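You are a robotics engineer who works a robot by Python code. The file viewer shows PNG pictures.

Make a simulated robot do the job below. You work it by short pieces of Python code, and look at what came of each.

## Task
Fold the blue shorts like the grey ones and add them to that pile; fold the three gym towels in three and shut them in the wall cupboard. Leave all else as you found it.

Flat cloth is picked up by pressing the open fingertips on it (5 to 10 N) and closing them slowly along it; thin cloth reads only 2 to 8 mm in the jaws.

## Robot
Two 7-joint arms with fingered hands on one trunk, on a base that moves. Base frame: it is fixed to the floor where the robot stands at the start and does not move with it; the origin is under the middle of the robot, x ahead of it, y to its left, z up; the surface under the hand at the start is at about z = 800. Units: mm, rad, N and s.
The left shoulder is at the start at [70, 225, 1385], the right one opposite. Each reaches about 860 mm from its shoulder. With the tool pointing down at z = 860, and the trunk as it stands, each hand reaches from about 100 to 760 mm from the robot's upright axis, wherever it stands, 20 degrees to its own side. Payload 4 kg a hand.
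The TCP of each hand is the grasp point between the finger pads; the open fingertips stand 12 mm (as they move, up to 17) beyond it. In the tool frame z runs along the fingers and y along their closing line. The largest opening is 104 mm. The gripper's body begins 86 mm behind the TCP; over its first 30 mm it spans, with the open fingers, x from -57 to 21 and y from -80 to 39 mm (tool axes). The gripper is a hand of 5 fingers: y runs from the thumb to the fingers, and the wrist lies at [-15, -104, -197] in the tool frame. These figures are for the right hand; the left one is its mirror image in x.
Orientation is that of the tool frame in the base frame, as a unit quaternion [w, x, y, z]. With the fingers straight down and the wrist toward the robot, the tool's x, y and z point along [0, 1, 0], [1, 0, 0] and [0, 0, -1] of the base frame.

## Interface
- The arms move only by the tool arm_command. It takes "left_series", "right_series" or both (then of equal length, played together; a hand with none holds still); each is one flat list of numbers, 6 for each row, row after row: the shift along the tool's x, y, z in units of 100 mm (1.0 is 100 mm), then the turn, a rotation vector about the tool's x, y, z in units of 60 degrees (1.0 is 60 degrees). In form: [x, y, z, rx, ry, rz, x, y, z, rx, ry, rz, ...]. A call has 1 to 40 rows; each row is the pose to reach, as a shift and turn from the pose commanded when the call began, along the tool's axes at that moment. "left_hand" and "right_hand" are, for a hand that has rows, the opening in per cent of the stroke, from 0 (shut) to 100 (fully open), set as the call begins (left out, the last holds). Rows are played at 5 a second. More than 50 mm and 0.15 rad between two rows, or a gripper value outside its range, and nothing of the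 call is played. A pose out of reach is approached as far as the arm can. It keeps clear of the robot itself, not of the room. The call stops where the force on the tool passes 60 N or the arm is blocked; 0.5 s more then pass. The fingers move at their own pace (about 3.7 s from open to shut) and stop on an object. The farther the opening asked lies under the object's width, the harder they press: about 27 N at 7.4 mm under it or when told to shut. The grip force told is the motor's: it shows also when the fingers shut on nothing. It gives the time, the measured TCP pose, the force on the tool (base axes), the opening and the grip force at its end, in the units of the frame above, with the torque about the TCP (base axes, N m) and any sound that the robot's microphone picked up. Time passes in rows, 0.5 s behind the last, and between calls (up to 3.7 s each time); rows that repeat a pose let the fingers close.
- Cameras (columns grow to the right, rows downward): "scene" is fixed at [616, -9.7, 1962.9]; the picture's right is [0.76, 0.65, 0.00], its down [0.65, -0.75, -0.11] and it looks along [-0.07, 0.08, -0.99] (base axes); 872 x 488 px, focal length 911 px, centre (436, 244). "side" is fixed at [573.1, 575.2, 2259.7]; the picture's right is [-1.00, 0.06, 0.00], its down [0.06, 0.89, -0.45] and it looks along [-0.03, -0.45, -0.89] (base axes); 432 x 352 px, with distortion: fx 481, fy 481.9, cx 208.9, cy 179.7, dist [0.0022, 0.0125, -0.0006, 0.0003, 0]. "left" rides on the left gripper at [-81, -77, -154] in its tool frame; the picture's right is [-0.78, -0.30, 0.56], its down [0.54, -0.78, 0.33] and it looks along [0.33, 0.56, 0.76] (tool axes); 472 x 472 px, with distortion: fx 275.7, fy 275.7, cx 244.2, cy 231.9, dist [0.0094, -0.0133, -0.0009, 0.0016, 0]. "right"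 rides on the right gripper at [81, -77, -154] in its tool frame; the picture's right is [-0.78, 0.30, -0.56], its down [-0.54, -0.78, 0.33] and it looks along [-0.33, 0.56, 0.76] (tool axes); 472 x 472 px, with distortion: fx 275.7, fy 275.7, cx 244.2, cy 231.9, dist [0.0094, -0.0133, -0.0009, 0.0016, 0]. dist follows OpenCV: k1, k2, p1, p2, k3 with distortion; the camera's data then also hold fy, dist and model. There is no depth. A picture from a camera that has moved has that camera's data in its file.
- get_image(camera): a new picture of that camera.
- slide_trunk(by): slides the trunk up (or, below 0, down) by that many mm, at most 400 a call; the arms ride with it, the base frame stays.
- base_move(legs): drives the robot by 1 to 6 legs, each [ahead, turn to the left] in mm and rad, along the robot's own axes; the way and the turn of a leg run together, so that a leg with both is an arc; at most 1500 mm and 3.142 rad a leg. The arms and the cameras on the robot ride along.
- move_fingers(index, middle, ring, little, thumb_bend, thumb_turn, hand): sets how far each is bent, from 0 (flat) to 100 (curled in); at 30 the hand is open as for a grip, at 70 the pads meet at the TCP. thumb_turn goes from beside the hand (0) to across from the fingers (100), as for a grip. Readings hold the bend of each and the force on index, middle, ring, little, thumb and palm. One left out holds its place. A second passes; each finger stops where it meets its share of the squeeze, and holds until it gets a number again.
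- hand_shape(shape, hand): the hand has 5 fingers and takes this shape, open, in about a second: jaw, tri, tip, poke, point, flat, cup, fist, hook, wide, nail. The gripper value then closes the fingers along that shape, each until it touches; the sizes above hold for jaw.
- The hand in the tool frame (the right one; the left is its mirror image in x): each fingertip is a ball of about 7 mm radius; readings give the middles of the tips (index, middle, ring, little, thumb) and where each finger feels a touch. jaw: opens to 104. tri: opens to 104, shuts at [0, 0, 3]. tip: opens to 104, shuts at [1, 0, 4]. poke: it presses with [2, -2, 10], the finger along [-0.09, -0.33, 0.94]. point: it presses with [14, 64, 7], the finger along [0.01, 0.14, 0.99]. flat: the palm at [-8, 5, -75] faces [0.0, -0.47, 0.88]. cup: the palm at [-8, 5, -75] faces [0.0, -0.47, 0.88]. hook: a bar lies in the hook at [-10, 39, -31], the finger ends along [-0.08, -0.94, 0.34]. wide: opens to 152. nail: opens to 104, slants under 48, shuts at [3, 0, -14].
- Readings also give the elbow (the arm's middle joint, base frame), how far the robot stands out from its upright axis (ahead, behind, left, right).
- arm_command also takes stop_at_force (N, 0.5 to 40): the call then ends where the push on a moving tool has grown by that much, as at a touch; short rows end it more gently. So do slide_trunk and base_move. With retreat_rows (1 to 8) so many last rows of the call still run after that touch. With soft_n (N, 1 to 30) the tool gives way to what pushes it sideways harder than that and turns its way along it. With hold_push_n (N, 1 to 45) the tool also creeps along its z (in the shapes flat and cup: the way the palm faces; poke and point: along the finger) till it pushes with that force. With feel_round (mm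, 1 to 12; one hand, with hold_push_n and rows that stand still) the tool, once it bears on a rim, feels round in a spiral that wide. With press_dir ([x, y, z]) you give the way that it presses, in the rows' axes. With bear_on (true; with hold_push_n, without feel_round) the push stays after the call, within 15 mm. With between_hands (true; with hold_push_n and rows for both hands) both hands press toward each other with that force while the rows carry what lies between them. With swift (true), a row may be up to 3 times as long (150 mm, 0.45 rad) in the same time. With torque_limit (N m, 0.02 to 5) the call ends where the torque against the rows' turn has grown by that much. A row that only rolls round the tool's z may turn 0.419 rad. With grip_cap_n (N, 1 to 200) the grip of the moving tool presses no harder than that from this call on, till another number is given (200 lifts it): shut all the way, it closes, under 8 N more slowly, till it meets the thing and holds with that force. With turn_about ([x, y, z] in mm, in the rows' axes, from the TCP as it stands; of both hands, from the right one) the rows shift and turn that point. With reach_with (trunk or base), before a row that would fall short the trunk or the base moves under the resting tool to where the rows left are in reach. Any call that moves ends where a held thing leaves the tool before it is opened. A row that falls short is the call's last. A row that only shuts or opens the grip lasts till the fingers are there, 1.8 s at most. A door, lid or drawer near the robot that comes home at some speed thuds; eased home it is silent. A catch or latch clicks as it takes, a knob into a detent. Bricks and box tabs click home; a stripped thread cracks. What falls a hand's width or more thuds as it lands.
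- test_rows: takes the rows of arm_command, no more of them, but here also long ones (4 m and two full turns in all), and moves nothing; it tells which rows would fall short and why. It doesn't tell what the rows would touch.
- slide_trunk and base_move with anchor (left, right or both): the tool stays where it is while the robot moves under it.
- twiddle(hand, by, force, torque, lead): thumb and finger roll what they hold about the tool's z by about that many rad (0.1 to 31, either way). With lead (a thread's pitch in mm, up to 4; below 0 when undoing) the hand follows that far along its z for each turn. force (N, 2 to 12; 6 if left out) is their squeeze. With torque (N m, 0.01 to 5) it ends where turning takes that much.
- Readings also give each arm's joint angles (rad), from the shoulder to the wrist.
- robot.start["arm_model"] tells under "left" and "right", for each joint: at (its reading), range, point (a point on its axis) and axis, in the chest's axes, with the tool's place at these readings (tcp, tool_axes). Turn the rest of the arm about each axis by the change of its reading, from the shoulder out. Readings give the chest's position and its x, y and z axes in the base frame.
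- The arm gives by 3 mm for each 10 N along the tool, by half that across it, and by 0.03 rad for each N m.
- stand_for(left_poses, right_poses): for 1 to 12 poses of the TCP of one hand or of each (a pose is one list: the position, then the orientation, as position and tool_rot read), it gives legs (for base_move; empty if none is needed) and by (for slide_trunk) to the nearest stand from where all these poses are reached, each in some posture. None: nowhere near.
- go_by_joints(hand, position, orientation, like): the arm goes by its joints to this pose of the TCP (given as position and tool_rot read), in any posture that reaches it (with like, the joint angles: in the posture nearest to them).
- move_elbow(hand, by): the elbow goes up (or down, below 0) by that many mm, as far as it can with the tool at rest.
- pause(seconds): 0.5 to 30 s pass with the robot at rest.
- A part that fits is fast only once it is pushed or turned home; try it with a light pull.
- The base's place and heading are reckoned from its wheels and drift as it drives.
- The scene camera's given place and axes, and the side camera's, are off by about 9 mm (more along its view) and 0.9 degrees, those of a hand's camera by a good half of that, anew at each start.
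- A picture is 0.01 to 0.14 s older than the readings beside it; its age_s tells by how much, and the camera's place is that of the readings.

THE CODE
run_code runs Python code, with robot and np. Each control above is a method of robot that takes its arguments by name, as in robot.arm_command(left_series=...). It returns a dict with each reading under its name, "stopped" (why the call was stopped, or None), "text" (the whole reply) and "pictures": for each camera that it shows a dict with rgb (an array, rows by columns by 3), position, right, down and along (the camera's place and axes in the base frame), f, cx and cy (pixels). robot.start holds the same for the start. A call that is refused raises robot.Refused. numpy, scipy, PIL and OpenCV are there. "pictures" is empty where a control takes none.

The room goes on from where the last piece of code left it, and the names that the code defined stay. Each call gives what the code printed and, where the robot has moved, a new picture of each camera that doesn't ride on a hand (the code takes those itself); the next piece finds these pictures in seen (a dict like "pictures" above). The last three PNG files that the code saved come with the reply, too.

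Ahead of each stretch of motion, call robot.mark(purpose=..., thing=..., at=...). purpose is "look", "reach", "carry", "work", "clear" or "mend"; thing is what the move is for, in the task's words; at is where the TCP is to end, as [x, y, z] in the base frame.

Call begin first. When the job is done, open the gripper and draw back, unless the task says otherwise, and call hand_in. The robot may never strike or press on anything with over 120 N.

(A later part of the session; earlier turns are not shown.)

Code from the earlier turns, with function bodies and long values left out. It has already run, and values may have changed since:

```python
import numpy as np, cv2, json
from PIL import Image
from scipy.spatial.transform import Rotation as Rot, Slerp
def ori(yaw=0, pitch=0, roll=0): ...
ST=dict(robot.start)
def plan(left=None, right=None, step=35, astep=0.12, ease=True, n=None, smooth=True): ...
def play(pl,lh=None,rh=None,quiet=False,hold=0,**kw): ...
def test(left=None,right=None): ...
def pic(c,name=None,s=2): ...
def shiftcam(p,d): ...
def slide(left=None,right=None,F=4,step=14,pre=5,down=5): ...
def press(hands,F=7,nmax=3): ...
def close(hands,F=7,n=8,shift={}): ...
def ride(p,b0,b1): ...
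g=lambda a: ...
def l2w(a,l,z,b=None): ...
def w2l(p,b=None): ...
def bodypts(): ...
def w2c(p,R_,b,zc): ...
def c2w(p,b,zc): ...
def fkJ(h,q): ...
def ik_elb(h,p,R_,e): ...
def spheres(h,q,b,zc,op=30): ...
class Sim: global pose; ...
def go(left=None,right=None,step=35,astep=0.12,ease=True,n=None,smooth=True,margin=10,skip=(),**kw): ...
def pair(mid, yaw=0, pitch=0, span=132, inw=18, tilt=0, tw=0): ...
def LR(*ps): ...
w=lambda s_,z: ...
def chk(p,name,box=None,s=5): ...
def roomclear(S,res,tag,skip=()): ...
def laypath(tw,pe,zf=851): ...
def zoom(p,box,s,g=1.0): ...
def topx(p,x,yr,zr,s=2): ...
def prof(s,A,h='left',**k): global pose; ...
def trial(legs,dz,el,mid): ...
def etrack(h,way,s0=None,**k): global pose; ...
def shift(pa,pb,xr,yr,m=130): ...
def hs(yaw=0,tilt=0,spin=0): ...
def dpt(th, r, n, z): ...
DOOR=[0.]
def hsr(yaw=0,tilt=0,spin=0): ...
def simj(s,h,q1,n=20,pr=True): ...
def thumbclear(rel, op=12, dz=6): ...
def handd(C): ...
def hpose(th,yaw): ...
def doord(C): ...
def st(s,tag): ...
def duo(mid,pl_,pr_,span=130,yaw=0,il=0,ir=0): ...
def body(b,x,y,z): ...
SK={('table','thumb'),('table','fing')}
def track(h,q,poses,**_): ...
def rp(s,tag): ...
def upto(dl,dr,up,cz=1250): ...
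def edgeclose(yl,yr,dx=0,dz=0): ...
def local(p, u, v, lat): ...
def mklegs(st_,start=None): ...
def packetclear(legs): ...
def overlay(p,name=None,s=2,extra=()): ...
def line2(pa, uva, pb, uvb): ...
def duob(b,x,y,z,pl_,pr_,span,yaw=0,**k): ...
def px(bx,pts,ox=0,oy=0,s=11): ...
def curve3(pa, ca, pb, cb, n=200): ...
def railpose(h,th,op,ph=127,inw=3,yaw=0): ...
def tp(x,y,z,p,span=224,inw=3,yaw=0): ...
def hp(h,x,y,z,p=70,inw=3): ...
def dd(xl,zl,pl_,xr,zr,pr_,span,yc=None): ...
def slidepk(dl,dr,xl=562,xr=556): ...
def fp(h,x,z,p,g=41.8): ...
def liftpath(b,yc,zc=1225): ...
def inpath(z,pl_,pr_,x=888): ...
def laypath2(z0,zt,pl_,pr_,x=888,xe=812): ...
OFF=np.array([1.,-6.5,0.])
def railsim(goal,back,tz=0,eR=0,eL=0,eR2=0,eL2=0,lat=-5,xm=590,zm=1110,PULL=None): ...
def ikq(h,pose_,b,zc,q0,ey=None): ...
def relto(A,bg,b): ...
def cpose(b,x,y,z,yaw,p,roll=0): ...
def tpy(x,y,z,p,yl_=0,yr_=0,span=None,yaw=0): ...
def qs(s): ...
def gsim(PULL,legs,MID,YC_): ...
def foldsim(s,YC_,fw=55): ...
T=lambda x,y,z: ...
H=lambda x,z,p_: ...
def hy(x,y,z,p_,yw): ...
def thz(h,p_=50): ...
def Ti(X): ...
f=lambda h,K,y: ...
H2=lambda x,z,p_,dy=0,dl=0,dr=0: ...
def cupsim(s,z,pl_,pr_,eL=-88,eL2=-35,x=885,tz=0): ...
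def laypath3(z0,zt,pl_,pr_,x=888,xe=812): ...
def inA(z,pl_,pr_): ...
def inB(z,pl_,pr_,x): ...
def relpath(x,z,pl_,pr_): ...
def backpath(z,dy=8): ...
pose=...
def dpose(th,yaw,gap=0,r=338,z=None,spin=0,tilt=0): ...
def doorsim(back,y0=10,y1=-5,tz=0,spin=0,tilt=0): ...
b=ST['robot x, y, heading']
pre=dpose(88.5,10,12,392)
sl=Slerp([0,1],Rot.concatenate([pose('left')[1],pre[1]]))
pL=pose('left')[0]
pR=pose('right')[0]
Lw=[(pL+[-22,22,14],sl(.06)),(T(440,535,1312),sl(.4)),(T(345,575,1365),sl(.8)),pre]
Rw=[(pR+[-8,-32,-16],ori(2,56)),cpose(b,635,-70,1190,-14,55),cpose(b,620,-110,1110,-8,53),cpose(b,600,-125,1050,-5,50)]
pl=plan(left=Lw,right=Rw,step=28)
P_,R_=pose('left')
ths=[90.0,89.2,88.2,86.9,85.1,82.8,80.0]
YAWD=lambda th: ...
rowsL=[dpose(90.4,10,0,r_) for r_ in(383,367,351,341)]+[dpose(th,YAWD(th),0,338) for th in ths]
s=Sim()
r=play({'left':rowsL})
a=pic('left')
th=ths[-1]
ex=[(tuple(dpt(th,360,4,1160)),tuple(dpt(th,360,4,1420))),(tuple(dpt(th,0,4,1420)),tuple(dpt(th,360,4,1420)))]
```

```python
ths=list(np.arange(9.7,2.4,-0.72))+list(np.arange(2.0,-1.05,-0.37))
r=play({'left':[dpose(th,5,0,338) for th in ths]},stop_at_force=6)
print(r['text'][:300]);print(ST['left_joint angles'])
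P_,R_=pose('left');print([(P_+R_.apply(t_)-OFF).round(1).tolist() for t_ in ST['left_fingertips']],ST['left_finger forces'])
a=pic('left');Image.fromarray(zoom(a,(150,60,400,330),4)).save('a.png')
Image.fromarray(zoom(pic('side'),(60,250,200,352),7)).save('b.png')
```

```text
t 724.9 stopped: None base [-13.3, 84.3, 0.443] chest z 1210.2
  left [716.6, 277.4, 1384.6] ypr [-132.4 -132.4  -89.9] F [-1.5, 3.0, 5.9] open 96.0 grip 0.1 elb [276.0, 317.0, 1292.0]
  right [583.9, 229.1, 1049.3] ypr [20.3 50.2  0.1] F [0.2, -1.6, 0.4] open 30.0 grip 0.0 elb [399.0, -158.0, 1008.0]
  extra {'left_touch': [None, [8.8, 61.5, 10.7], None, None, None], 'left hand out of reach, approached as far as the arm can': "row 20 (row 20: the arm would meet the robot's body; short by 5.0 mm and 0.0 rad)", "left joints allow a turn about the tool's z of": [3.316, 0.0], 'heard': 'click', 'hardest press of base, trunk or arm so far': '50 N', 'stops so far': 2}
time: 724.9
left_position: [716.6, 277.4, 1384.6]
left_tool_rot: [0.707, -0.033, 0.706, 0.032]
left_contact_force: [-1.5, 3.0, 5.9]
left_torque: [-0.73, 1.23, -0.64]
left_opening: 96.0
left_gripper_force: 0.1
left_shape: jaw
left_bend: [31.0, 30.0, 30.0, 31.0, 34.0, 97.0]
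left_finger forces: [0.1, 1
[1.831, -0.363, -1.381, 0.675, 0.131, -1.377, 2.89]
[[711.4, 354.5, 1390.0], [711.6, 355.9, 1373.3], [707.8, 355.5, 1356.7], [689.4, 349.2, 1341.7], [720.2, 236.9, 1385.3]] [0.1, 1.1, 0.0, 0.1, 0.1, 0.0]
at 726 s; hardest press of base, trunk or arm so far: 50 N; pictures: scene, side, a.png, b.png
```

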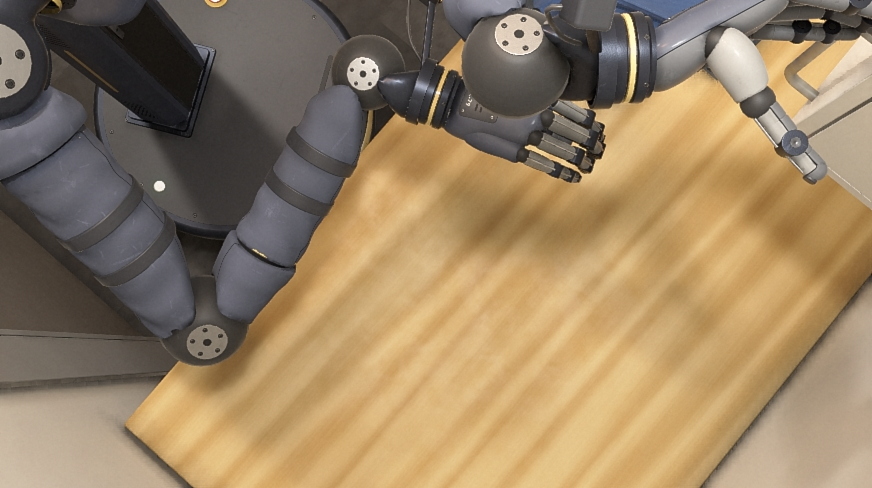

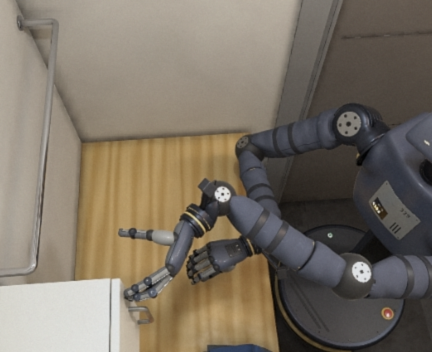

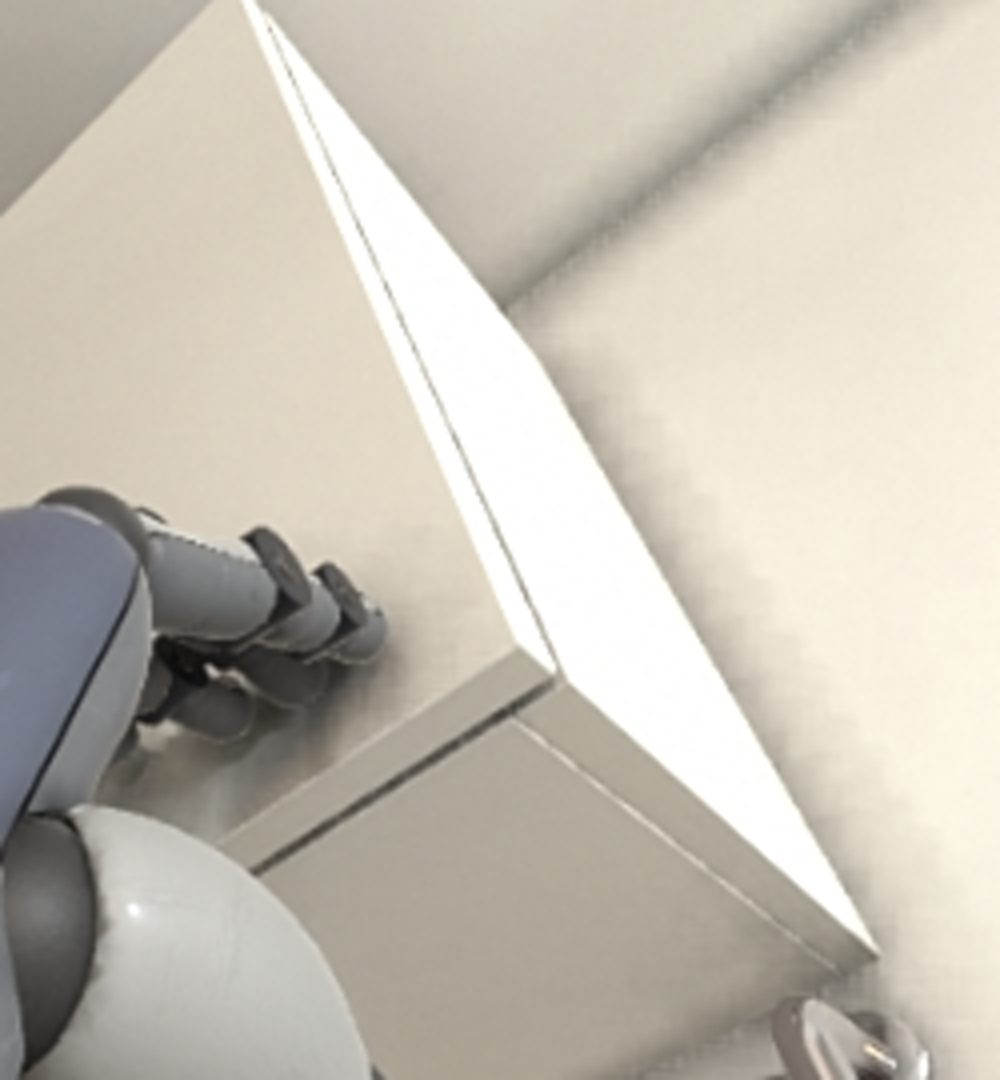

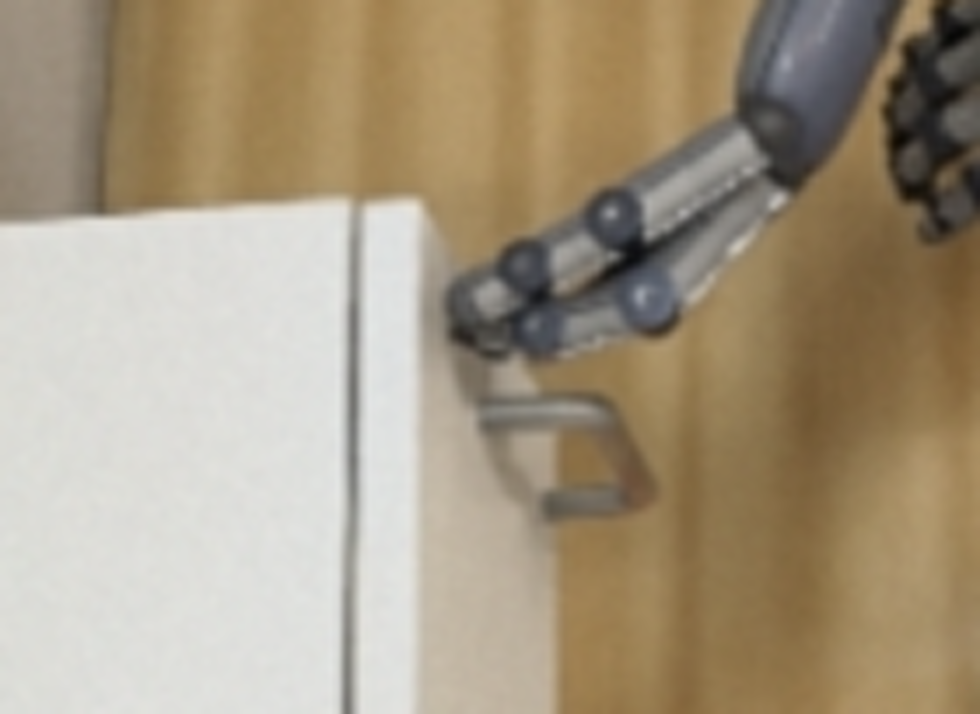

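```python
s0p=robot.start['pictures']['side'];q=robot.get_image(camera='side')['pictures']['side']
Image.fromarray(np.hstack([zoom(s0p,(85,265,165,352),10),zoom(q,(85,265,165,352),10)])).save('a.png')
DOOR[0]=0;b=ST['robot x, y, heading']
pL,RL=pose('left');pR,RR=pose('right')
endL=cpose(b,560,150,1130,-12,55);sl=Slerp([0,1],Rot.concatenate([RL,endL[1]]))
Lw=[(pL+[-45,6,0],RL),(pL+[-135,60,-40],sl(.25)),(T(485,430,1230),sl(.65)),endL]
Rw=[(pR+[-5,-2,2],RR),(pR+[-15,-5,8],RR),(pR+[-25,-8,14],RR),(pR+[-32,-10,18],RR)]
s=Sim();s.skip=SK;s.op={'left':100,'right':104};prof(s,dict(left=Lw,right=Rw),step=32);print(s.res['self']);rp(s,'back');qs(s);print(endL[0].round())
pl=plan(left=Lw,right=Rw,step=32);t_=test(left=pl['left'],right=pl['right'])
```

```text
elb y [348, 409, 482, 538, 583, 616, 639, 653, 660] q6 [-1.44, -1.63, -1.7, -1.69, -1.63, -1.53, -1.41, -1.28, -1.16]
(85, '15', 'cam/cam')
   back {'handle': (20, 'l0', 'tip'), 'cdoor': (13, 'l0', 'tip'), 'cceil': (29, 'l0', 'tip'), 'cright': (29, 'l0', 'tip')} L [   2.  644. 1227.] R [ 398. -159. 1008.] q4 2.36 2.24 q6 -1.14 -1.46 []
      q [ 1.7   1.03 -1.92  2.36 -0.27 -1.14  1.83] [ 0.74  0.6  -1.03  2.24 -0.45 -1.46  1.18]
[ 428.  460. 1130.]
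every row is in reach
at 728 s; hardest press of base, trunk or arm so far: 50 N; pictures: scene, side, a.png
```

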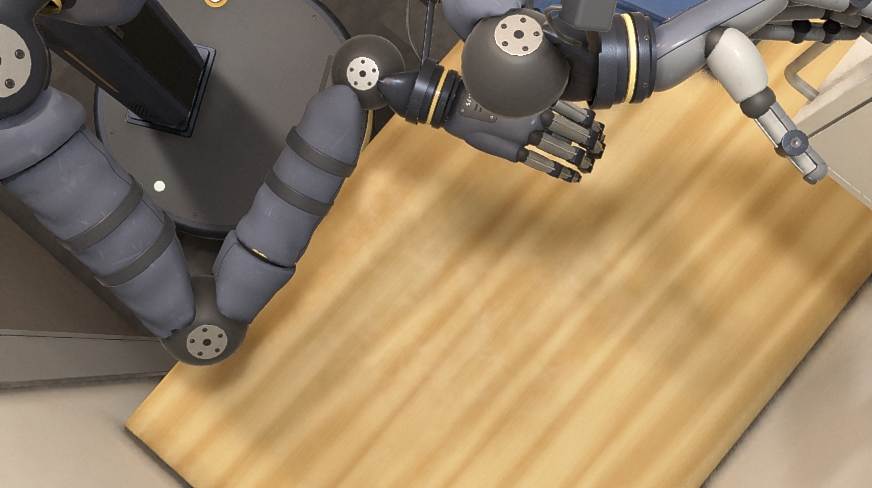

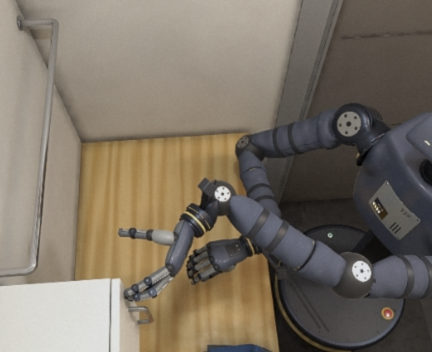

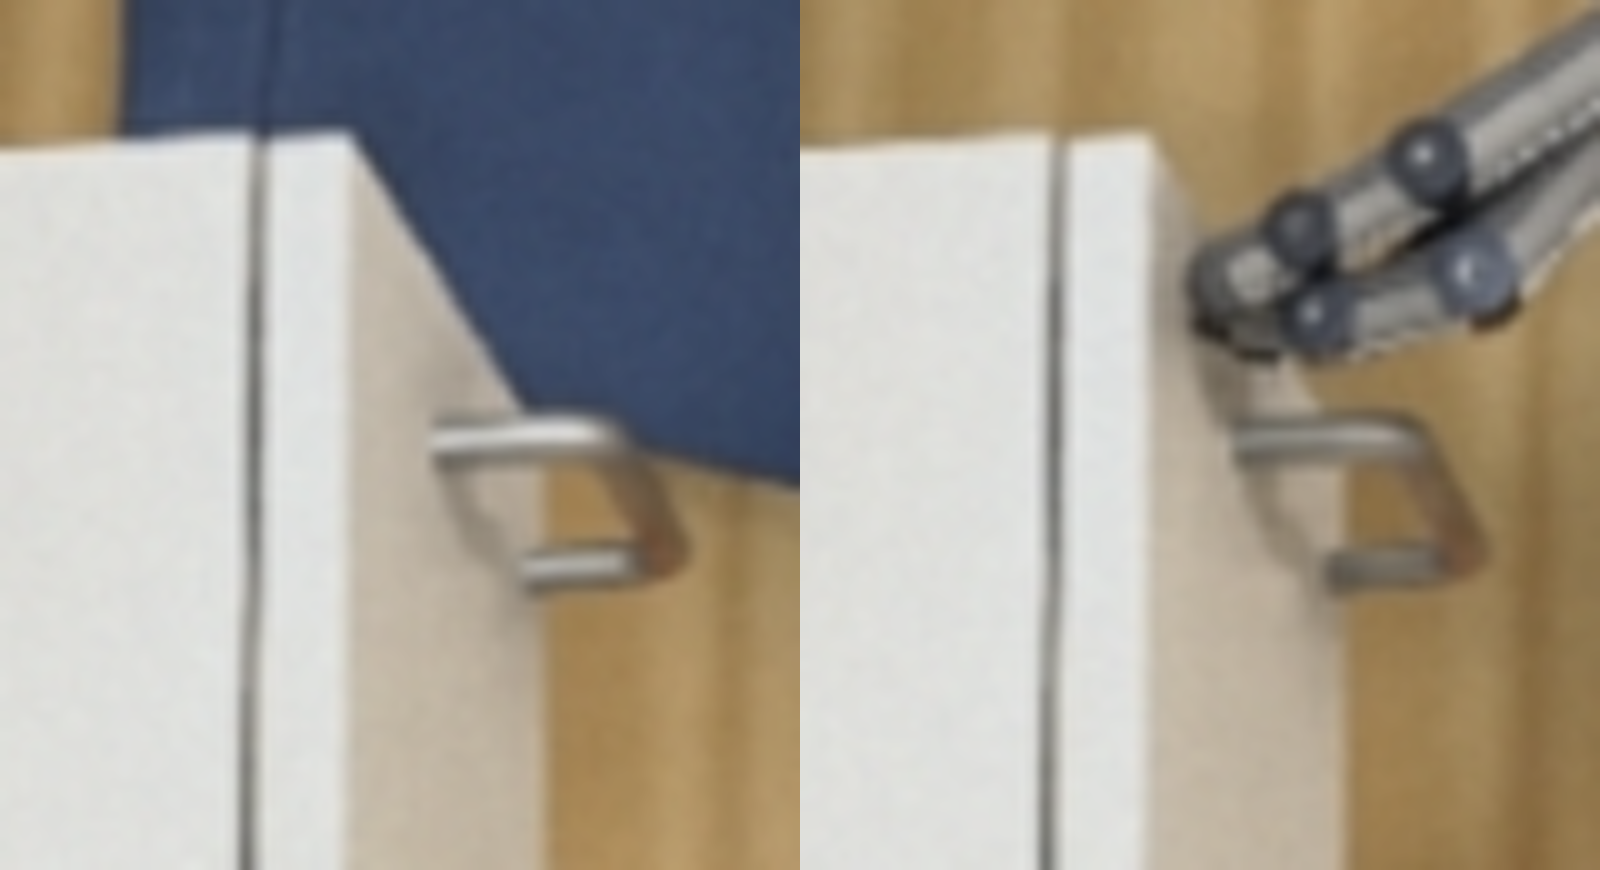

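```python
Lw=[(pL+[-40,4,0],RL),(pL+[-170,45,-45],RL)]
Rw=[(pR+[-8,-3,4],RR),(pR+[-32,-10,18],RR)]
s=Sim();s.skip=SK;s.op={'left':100,'right':104};prof(s,dict(left=Lw,right=Rw),step=22);print(s.res['self']);rp(s,'back');qs(s)
robot.mark(purpose='clear',thing='wall cupboard door',at=Lw[-1][0].round().tolist())
r=play(plan(left=Lw,right=Rw,step=20),rh=100)
print({k:v for k,v in r.items() if k=='heard'})
a=pic('left');b_=pic('right')
Image.fromarray(np.hstack([zoom(a,(0,0,472,472),2),zoom(b_,(0,0,472,472),2)])).save('a.png')
q=robot.get_image(camera='side')['pictures']['side']
Image.fromarray(np.hstack([zoom(s0p,(85,265,165,352),8),zoom(q,(85,265,165,352),8)])).save('b.png')
Image.fromarray(np.hstack([zoom(robot.start['pictures']['scene'],(0,0,872,488),1),zoom(robot.start['pictures']['side'],(0,0,432,352),488/352)[:488]])).save('c.png')
```

```text
elb y [344, 385, 420, 451, 475] q6 [-1.42, -1.59, -1.73, -1.85, -1.93]
(113, '9', 'fore/cam')
   back {'handle': (20, 'l0', 'tip'), 'cdoor': (9, 'l0', 'tip'), 'cceil': (26, 'l0', 'tip'), 'cright': (26, 'l0', 'tip')} L [ 251.  460. 1192.] R [ 398. -159. 1008.] q4 1.76 2.24 q6 -1.94 -1.46 []
      q [ 1.49  0.06 -1.13  1.76 -0.18 -1.94  2.67] [ 0.74  0.6  -1.03  2.24 -0.45 -1.46  1.18]
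t 730.8 stopped: None base [-13.3, 84.3, 0.443] chest z 1209.8
  left [547.1, 323.9, 1340.5] ypr [-132.4 -132.4  -89.9] F [-0.3, 4.5, 5.4] open 96.0 grip 0.0 elb [245.0, 475.0, 1229.0]
  right [552.3, 219.1, 1066.9] ypr [20.4 50.1  0.1] F [0.7, -0.7, -0.3] open 103.9 grip 0.0 elb [397.0, -159.0, 1005.0]
  extra {"left joints allow a turn about the tool's z of": [3.84, -0.349], "right joints allow a turn about the tool's z of": [1.396, -3.316], 'hardest press of base, trunk or arm so far': '50 N', 'stops so far': 2}
{}
at 732 s; hardest press of base, trunk or arm so far: 50 N; pictures: scene, side, a.png, b.png, c.png
```

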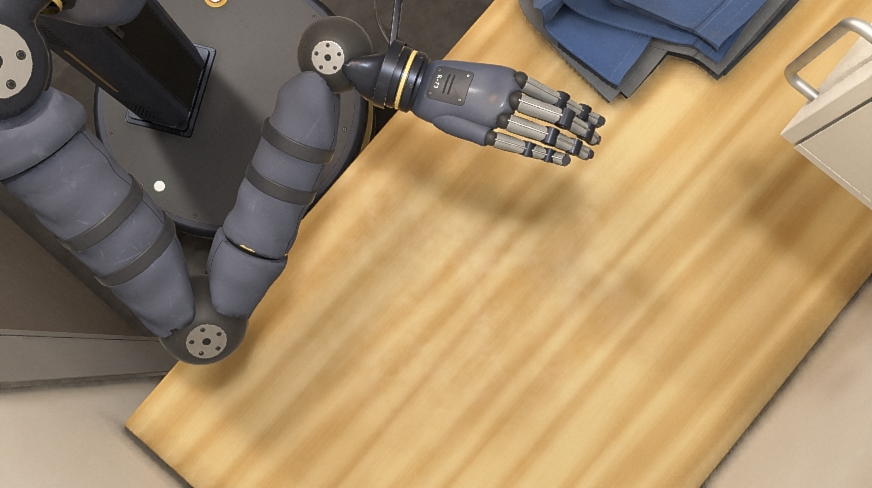

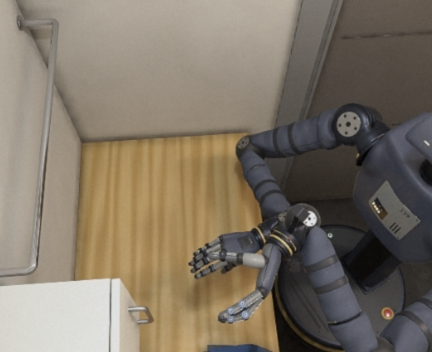

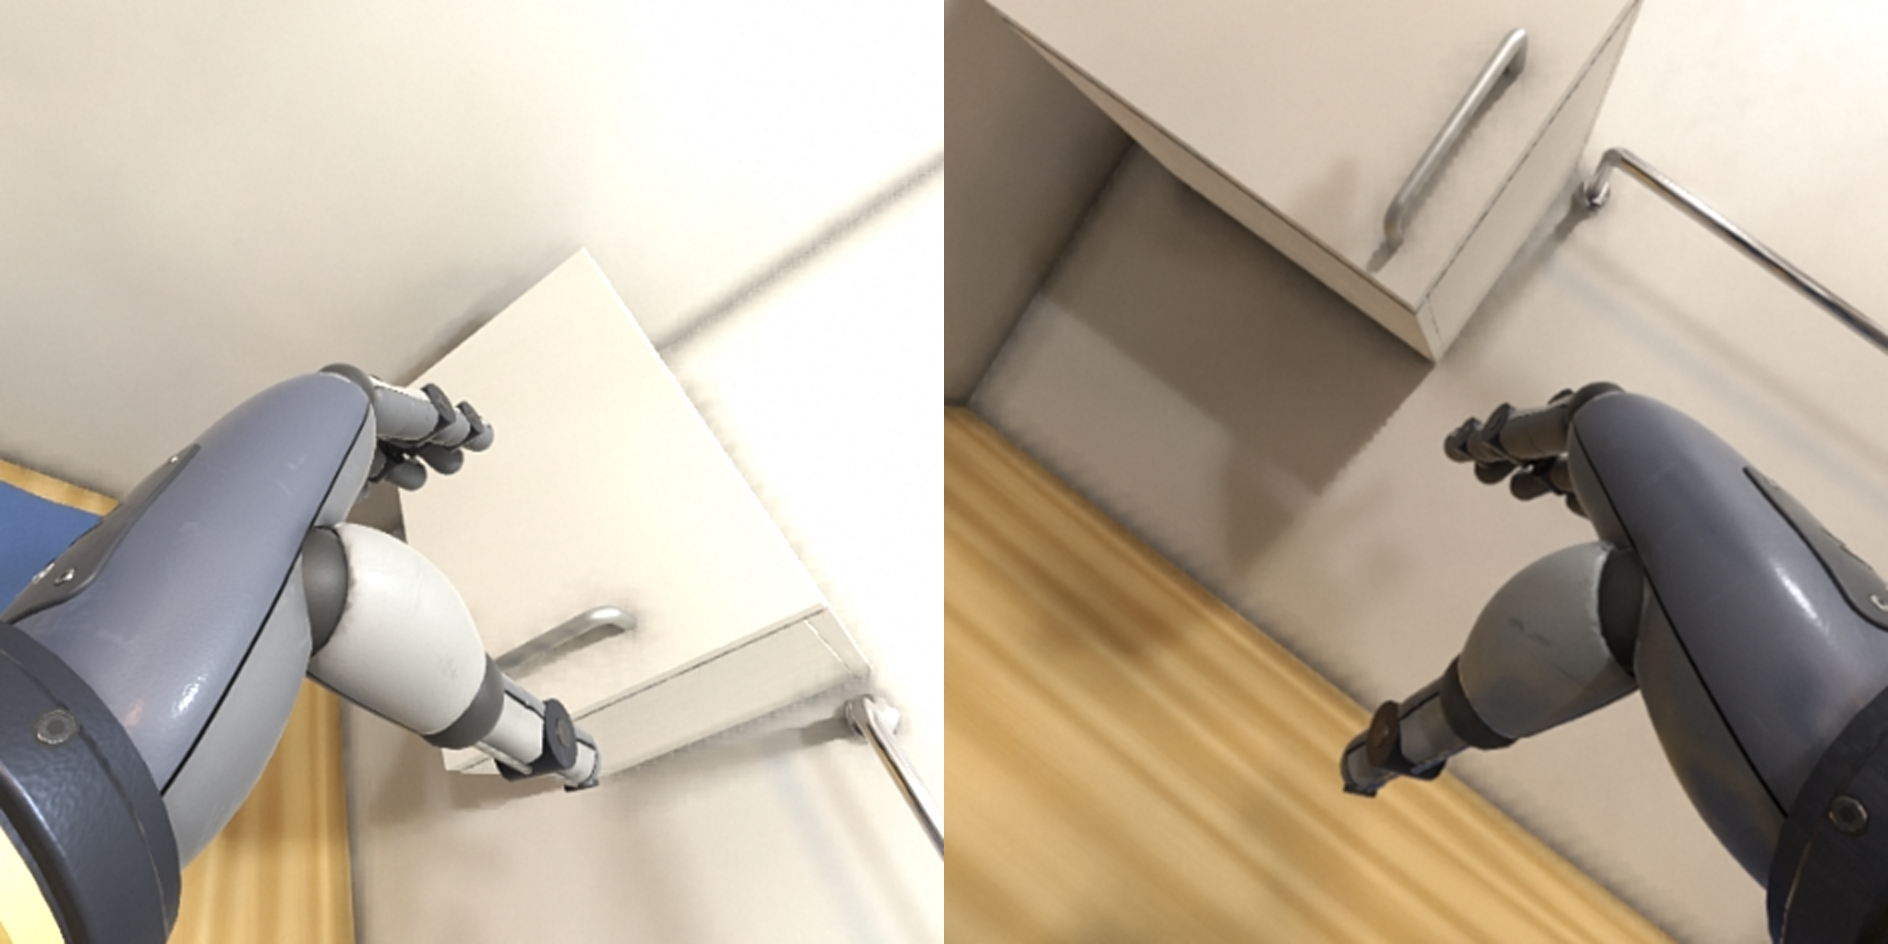

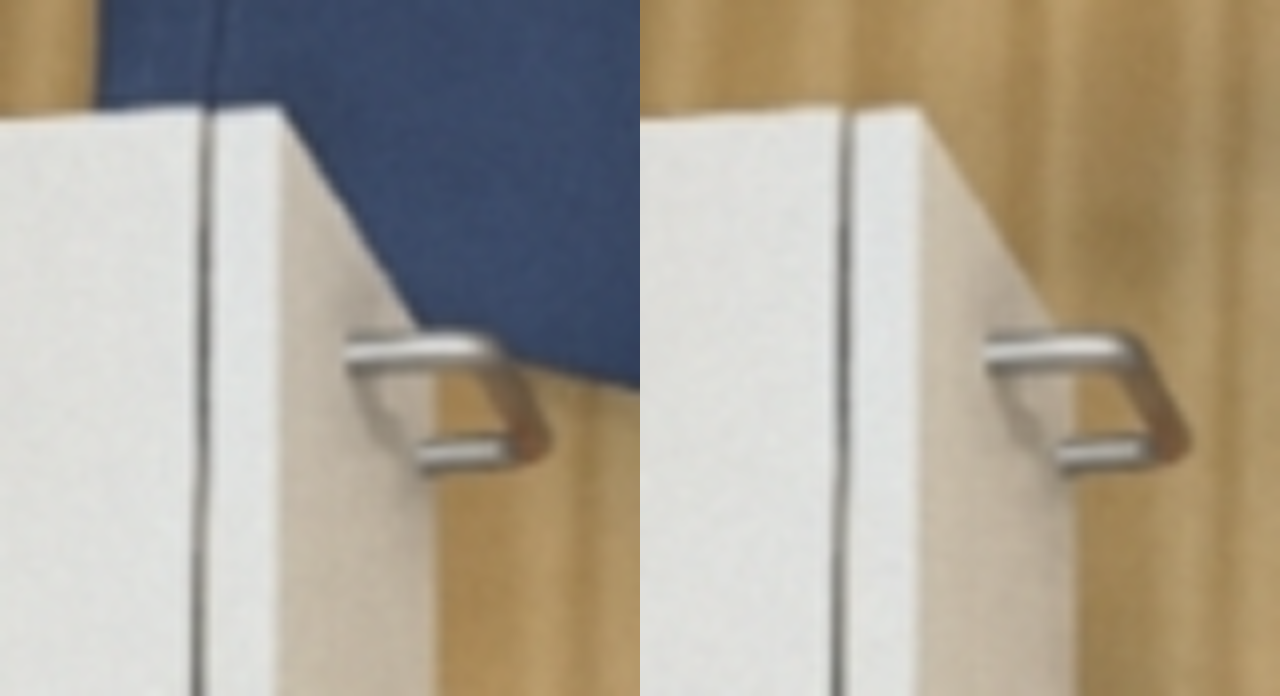

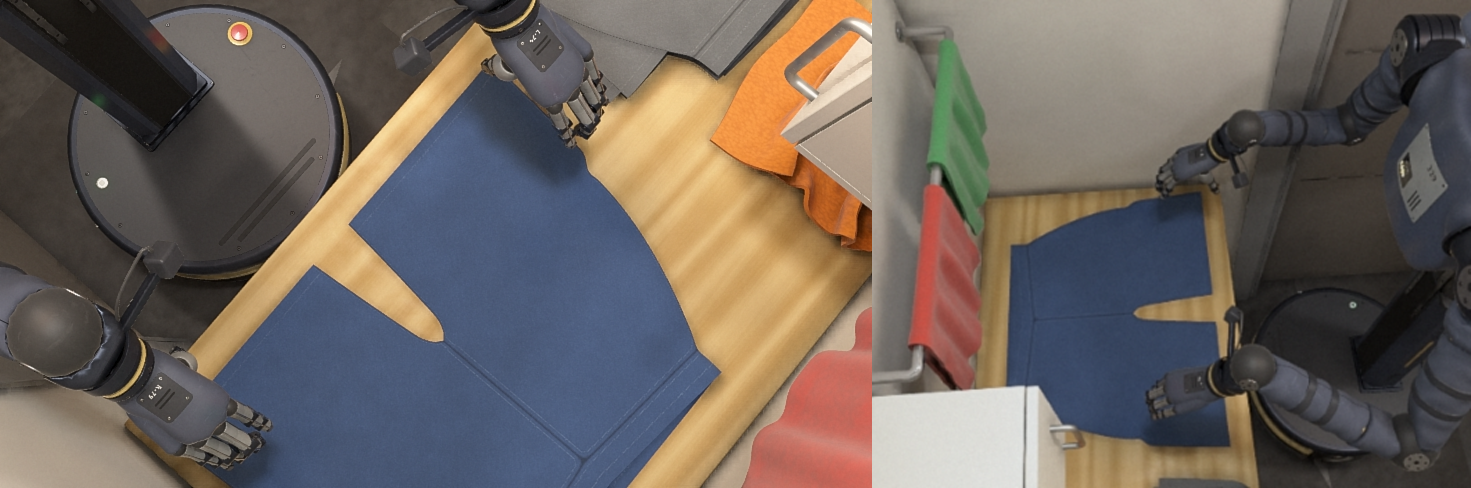

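Request:
hand_in()

```text
Handed in.
```

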